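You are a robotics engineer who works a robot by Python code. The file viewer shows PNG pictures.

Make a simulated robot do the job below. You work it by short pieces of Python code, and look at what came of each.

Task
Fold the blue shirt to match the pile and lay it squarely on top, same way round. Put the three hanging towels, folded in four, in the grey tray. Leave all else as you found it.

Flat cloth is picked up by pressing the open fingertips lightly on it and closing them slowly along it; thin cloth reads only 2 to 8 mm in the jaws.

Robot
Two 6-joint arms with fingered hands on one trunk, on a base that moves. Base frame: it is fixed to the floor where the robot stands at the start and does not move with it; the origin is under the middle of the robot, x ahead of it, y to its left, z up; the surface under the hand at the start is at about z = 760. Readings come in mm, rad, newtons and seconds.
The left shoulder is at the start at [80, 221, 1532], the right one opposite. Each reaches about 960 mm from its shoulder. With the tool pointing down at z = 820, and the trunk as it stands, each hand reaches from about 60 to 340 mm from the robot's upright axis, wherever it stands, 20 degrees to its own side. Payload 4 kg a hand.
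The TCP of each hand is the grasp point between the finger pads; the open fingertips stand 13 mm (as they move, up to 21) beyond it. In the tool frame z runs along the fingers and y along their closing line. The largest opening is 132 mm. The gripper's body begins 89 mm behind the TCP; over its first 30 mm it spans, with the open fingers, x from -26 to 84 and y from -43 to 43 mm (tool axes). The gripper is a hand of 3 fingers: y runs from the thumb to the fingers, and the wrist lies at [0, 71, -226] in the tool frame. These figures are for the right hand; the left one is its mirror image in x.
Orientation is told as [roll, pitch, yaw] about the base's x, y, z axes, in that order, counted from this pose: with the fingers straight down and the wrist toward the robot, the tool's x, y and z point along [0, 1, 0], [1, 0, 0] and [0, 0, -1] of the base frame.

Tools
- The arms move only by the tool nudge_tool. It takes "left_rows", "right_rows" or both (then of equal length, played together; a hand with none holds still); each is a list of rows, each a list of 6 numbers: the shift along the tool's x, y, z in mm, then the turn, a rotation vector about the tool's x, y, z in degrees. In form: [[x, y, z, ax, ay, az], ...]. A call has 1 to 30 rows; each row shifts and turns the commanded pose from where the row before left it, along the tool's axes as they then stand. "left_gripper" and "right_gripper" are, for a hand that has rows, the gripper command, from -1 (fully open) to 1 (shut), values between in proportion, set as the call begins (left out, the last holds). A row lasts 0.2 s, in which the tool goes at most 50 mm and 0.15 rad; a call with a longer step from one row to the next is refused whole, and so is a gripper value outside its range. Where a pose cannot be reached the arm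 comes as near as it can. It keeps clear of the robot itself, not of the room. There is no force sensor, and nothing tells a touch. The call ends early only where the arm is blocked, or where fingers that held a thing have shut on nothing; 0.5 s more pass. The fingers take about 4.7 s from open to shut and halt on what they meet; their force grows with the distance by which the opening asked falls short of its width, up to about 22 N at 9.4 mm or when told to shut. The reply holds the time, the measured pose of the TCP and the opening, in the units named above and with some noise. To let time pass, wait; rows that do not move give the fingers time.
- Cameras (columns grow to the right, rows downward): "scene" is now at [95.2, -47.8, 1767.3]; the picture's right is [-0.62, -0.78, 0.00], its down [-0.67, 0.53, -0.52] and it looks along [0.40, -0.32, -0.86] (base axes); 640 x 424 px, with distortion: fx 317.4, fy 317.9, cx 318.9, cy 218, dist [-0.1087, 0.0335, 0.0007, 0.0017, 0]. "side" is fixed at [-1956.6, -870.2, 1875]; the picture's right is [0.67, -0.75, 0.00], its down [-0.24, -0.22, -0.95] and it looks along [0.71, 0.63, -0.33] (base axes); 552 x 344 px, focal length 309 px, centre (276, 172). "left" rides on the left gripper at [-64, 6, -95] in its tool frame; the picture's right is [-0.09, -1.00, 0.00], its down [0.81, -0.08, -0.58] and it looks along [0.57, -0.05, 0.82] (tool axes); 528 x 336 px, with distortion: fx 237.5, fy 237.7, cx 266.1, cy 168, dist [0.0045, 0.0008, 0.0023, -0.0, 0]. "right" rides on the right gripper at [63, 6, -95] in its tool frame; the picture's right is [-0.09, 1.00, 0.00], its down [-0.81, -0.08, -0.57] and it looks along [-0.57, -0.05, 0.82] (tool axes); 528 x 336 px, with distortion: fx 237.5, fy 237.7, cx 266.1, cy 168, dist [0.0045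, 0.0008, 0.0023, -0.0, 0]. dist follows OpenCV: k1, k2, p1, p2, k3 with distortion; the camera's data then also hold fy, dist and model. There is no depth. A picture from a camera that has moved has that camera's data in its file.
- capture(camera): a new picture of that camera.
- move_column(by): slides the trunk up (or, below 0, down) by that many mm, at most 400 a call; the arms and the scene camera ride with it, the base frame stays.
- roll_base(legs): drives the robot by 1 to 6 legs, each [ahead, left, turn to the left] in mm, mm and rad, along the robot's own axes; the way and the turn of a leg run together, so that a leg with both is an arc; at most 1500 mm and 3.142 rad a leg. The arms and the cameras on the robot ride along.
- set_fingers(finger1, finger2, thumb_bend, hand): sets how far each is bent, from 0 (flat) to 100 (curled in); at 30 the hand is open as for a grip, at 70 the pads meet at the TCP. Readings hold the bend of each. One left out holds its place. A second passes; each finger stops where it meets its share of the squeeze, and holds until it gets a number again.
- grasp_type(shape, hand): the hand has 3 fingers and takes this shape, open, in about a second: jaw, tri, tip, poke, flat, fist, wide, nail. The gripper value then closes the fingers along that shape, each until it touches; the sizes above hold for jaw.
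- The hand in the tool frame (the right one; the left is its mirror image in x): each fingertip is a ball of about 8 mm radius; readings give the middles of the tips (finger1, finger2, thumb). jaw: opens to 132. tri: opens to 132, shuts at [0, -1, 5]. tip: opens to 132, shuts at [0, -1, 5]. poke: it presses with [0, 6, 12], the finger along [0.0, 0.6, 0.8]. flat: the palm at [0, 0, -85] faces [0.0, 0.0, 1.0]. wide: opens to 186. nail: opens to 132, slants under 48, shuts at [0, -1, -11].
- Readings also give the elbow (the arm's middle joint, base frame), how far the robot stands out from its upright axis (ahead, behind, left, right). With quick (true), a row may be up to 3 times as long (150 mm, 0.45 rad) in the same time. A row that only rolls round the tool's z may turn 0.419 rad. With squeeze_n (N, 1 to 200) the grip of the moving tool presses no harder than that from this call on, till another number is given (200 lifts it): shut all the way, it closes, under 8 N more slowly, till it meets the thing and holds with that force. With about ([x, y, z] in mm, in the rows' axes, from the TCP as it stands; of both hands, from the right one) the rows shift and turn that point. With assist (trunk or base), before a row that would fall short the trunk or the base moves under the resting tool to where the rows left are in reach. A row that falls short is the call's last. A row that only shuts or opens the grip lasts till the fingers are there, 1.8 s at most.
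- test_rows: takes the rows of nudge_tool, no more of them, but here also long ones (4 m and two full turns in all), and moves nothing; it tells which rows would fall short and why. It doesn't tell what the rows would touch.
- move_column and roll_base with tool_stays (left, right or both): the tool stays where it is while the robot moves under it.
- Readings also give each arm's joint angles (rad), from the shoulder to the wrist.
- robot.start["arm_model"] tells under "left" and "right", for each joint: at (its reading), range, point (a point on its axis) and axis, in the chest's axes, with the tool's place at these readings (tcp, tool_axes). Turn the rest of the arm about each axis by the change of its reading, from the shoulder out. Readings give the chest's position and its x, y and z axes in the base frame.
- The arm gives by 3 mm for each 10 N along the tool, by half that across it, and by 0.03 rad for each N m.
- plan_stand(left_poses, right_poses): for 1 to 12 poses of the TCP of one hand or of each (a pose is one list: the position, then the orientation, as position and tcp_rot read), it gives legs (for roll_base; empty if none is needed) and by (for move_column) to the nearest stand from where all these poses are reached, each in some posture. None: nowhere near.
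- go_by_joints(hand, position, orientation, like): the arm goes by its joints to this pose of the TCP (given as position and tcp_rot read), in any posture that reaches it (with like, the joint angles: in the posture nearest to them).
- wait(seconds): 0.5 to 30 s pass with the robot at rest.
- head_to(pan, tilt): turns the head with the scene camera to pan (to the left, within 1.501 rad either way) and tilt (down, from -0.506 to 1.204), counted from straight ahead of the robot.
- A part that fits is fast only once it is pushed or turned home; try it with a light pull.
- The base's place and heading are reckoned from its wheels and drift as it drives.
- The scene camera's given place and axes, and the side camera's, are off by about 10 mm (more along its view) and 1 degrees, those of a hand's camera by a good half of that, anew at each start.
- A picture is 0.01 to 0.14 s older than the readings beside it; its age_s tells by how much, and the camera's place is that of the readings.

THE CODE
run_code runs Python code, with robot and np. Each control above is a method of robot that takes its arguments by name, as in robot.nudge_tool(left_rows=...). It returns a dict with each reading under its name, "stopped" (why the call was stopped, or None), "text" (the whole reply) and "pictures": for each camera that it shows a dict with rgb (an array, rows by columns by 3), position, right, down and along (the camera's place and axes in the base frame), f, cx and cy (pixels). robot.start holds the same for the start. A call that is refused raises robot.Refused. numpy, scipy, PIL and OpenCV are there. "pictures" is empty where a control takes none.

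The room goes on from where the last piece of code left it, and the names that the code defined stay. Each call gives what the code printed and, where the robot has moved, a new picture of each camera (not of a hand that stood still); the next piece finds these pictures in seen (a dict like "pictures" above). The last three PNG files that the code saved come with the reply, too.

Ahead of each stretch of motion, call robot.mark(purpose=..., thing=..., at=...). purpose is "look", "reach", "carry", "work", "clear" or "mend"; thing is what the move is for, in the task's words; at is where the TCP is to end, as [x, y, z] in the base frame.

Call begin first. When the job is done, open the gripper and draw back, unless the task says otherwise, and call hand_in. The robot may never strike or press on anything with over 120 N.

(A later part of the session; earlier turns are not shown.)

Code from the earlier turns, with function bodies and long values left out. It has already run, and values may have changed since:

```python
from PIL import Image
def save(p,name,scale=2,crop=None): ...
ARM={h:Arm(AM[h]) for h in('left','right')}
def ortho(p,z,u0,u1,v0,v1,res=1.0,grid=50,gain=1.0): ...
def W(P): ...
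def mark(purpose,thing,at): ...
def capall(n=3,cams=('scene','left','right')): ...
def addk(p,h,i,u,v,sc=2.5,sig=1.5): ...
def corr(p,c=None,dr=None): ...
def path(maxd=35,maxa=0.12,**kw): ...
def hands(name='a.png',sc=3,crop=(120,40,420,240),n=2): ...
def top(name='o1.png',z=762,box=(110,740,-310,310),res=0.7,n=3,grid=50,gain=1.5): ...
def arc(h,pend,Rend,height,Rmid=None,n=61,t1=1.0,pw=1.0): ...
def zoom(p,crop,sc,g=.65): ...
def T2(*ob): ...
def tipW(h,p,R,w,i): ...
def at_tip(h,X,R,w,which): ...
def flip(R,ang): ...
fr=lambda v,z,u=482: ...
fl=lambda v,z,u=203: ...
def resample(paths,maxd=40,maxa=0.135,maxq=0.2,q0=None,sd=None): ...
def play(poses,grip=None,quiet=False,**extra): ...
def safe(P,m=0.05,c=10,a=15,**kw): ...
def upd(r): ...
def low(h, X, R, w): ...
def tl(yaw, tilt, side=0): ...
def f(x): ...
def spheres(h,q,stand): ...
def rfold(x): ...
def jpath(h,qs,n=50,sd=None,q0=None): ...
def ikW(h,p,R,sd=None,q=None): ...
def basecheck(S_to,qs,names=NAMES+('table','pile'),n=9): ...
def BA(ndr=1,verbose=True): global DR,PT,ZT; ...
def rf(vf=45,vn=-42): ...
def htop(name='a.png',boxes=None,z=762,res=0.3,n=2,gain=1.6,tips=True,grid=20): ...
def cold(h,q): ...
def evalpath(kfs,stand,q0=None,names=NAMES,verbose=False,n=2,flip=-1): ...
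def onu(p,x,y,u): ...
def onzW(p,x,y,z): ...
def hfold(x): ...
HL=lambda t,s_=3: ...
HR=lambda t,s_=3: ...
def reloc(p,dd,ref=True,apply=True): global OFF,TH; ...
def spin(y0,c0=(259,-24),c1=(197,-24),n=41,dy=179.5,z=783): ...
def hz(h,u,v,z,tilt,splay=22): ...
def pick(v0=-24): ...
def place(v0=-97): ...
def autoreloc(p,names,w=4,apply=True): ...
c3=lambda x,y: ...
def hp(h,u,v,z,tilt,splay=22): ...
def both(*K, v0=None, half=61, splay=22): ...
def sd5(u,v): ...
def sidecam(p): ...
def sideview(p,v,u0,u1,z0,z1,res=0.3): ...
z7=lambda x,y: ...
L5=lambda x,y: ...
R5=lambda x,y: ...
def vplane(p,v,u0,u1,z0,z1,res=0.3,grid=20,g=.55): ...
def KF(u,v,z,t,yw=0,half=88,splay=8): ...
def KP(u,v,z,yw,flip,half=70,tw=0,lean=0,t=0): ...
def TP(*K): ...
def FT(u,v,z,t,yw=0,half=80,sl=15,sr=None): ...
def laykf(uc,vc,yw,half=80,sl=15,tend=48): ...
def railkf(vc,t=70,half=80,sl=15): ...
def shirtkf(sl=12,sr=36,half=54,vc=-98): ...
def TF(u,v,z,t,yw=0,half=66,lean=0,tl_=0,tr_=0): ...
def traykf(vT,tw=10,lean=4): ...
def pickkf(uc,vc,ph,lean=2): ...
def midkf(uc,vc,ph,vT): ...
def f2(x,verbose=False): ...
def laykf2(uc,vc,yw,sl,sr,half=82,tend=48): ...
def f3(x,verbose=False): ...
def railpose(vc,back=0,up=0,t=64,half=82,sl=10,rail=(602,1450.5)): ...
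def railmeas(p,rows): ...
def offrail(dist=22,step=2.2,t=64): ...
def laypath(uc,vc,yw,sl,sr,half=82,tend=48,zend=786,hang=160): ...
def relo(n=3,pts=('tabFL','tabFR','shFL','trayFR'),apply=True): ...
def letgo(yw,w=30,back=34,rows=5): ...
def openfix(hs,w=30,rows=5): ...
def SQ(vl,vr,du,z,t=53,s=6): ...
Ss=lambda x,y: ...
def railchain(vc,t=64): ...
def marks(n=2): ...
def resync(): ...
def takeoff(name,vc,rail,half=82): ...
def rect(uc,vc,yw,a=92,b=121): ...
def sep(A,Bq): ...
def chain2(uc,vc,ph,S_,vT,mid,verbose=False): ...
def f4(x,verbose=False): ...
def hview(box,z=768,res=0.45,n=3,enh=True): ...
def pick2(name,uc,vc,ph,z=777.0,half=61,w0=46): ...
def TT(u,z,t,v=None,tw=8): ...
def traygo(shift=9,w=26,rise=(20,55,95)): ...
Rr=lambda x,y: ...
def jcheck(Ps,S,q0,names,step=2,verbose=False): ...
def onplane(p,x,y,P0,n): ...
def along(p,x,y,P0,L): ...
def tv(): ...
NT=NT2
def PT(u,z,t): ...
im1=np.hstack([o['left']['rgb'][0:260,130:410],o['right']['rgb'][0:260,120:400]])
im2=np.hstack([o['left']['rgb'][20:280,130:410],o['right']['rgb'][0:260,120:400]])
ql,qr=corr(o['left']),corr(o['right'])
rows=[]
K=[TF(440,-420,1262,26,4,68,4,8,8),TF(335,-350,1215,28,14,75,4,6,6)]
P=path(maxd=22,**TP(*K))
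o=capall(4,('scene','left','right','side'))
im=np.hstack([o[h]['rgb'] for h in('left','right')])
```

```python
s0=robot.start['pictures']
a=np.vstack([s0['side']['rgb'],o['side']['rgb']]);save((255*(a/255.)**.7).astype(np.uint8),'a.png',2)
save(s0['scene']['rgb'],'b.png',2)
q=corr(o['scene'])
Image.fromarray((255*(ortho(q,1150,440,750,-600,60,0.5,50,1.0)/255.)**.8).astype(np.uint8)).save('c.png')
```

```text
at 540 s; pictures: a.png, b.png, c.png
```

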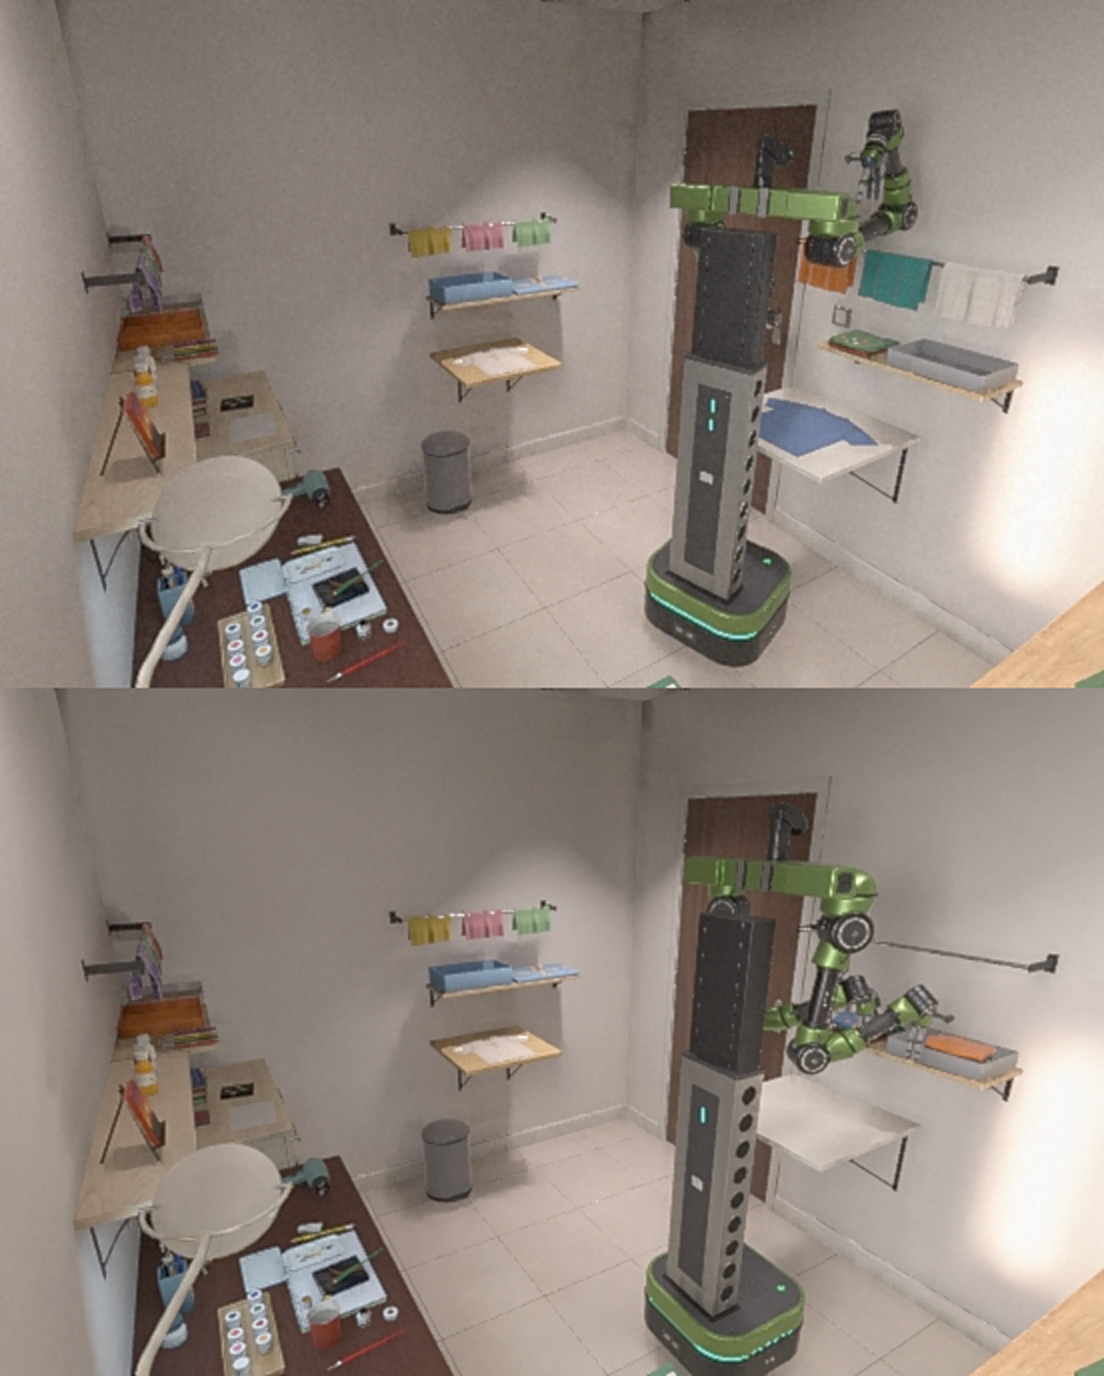

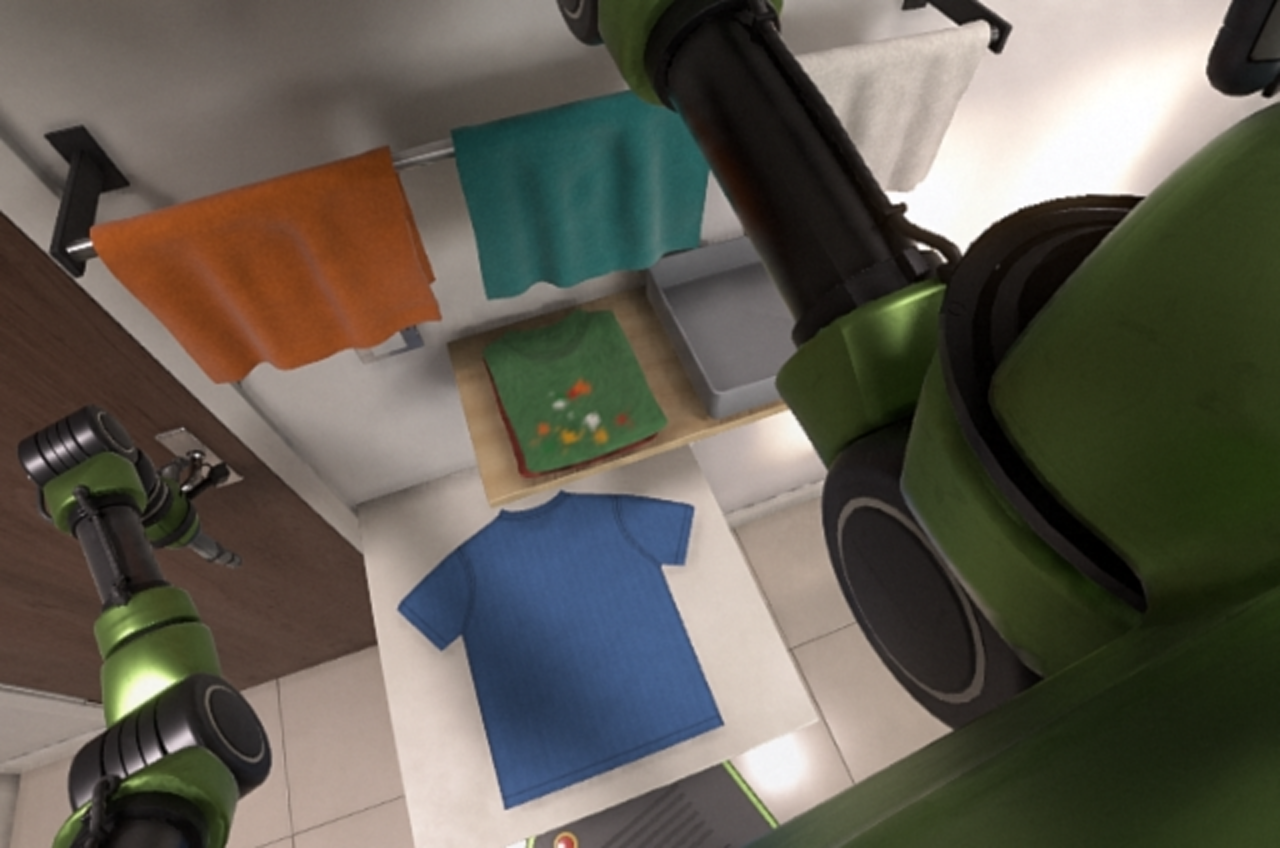

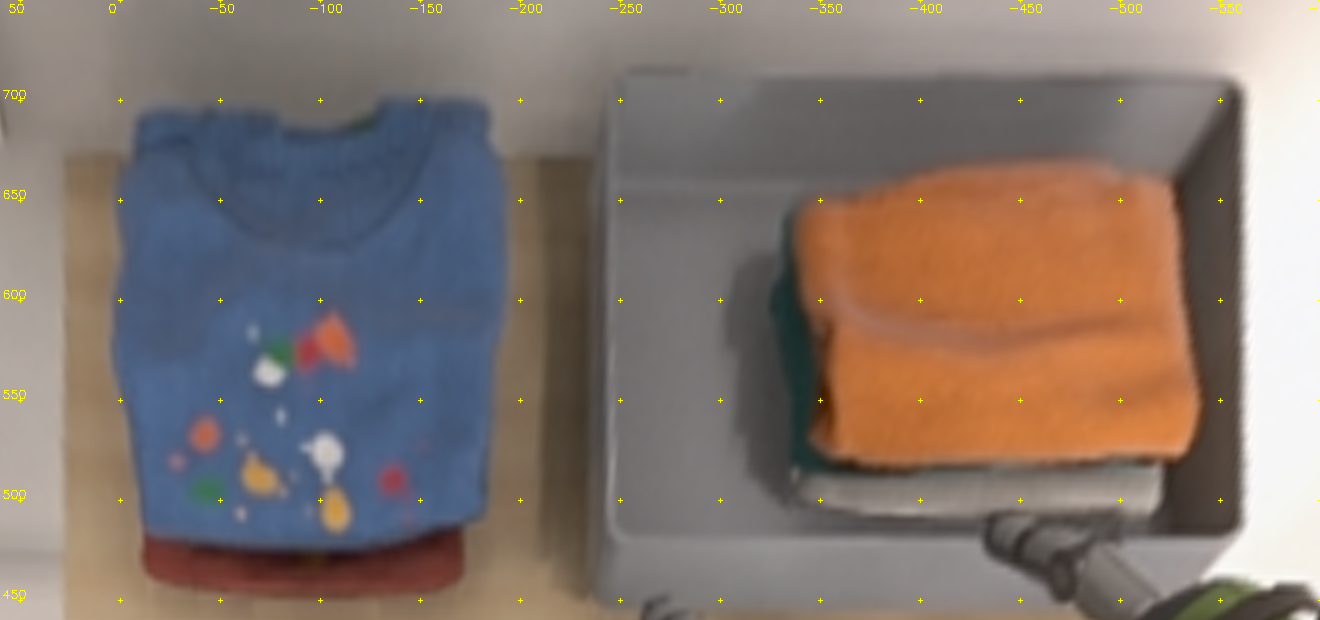

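Request:
hand_in()

```text
Handed in.
```

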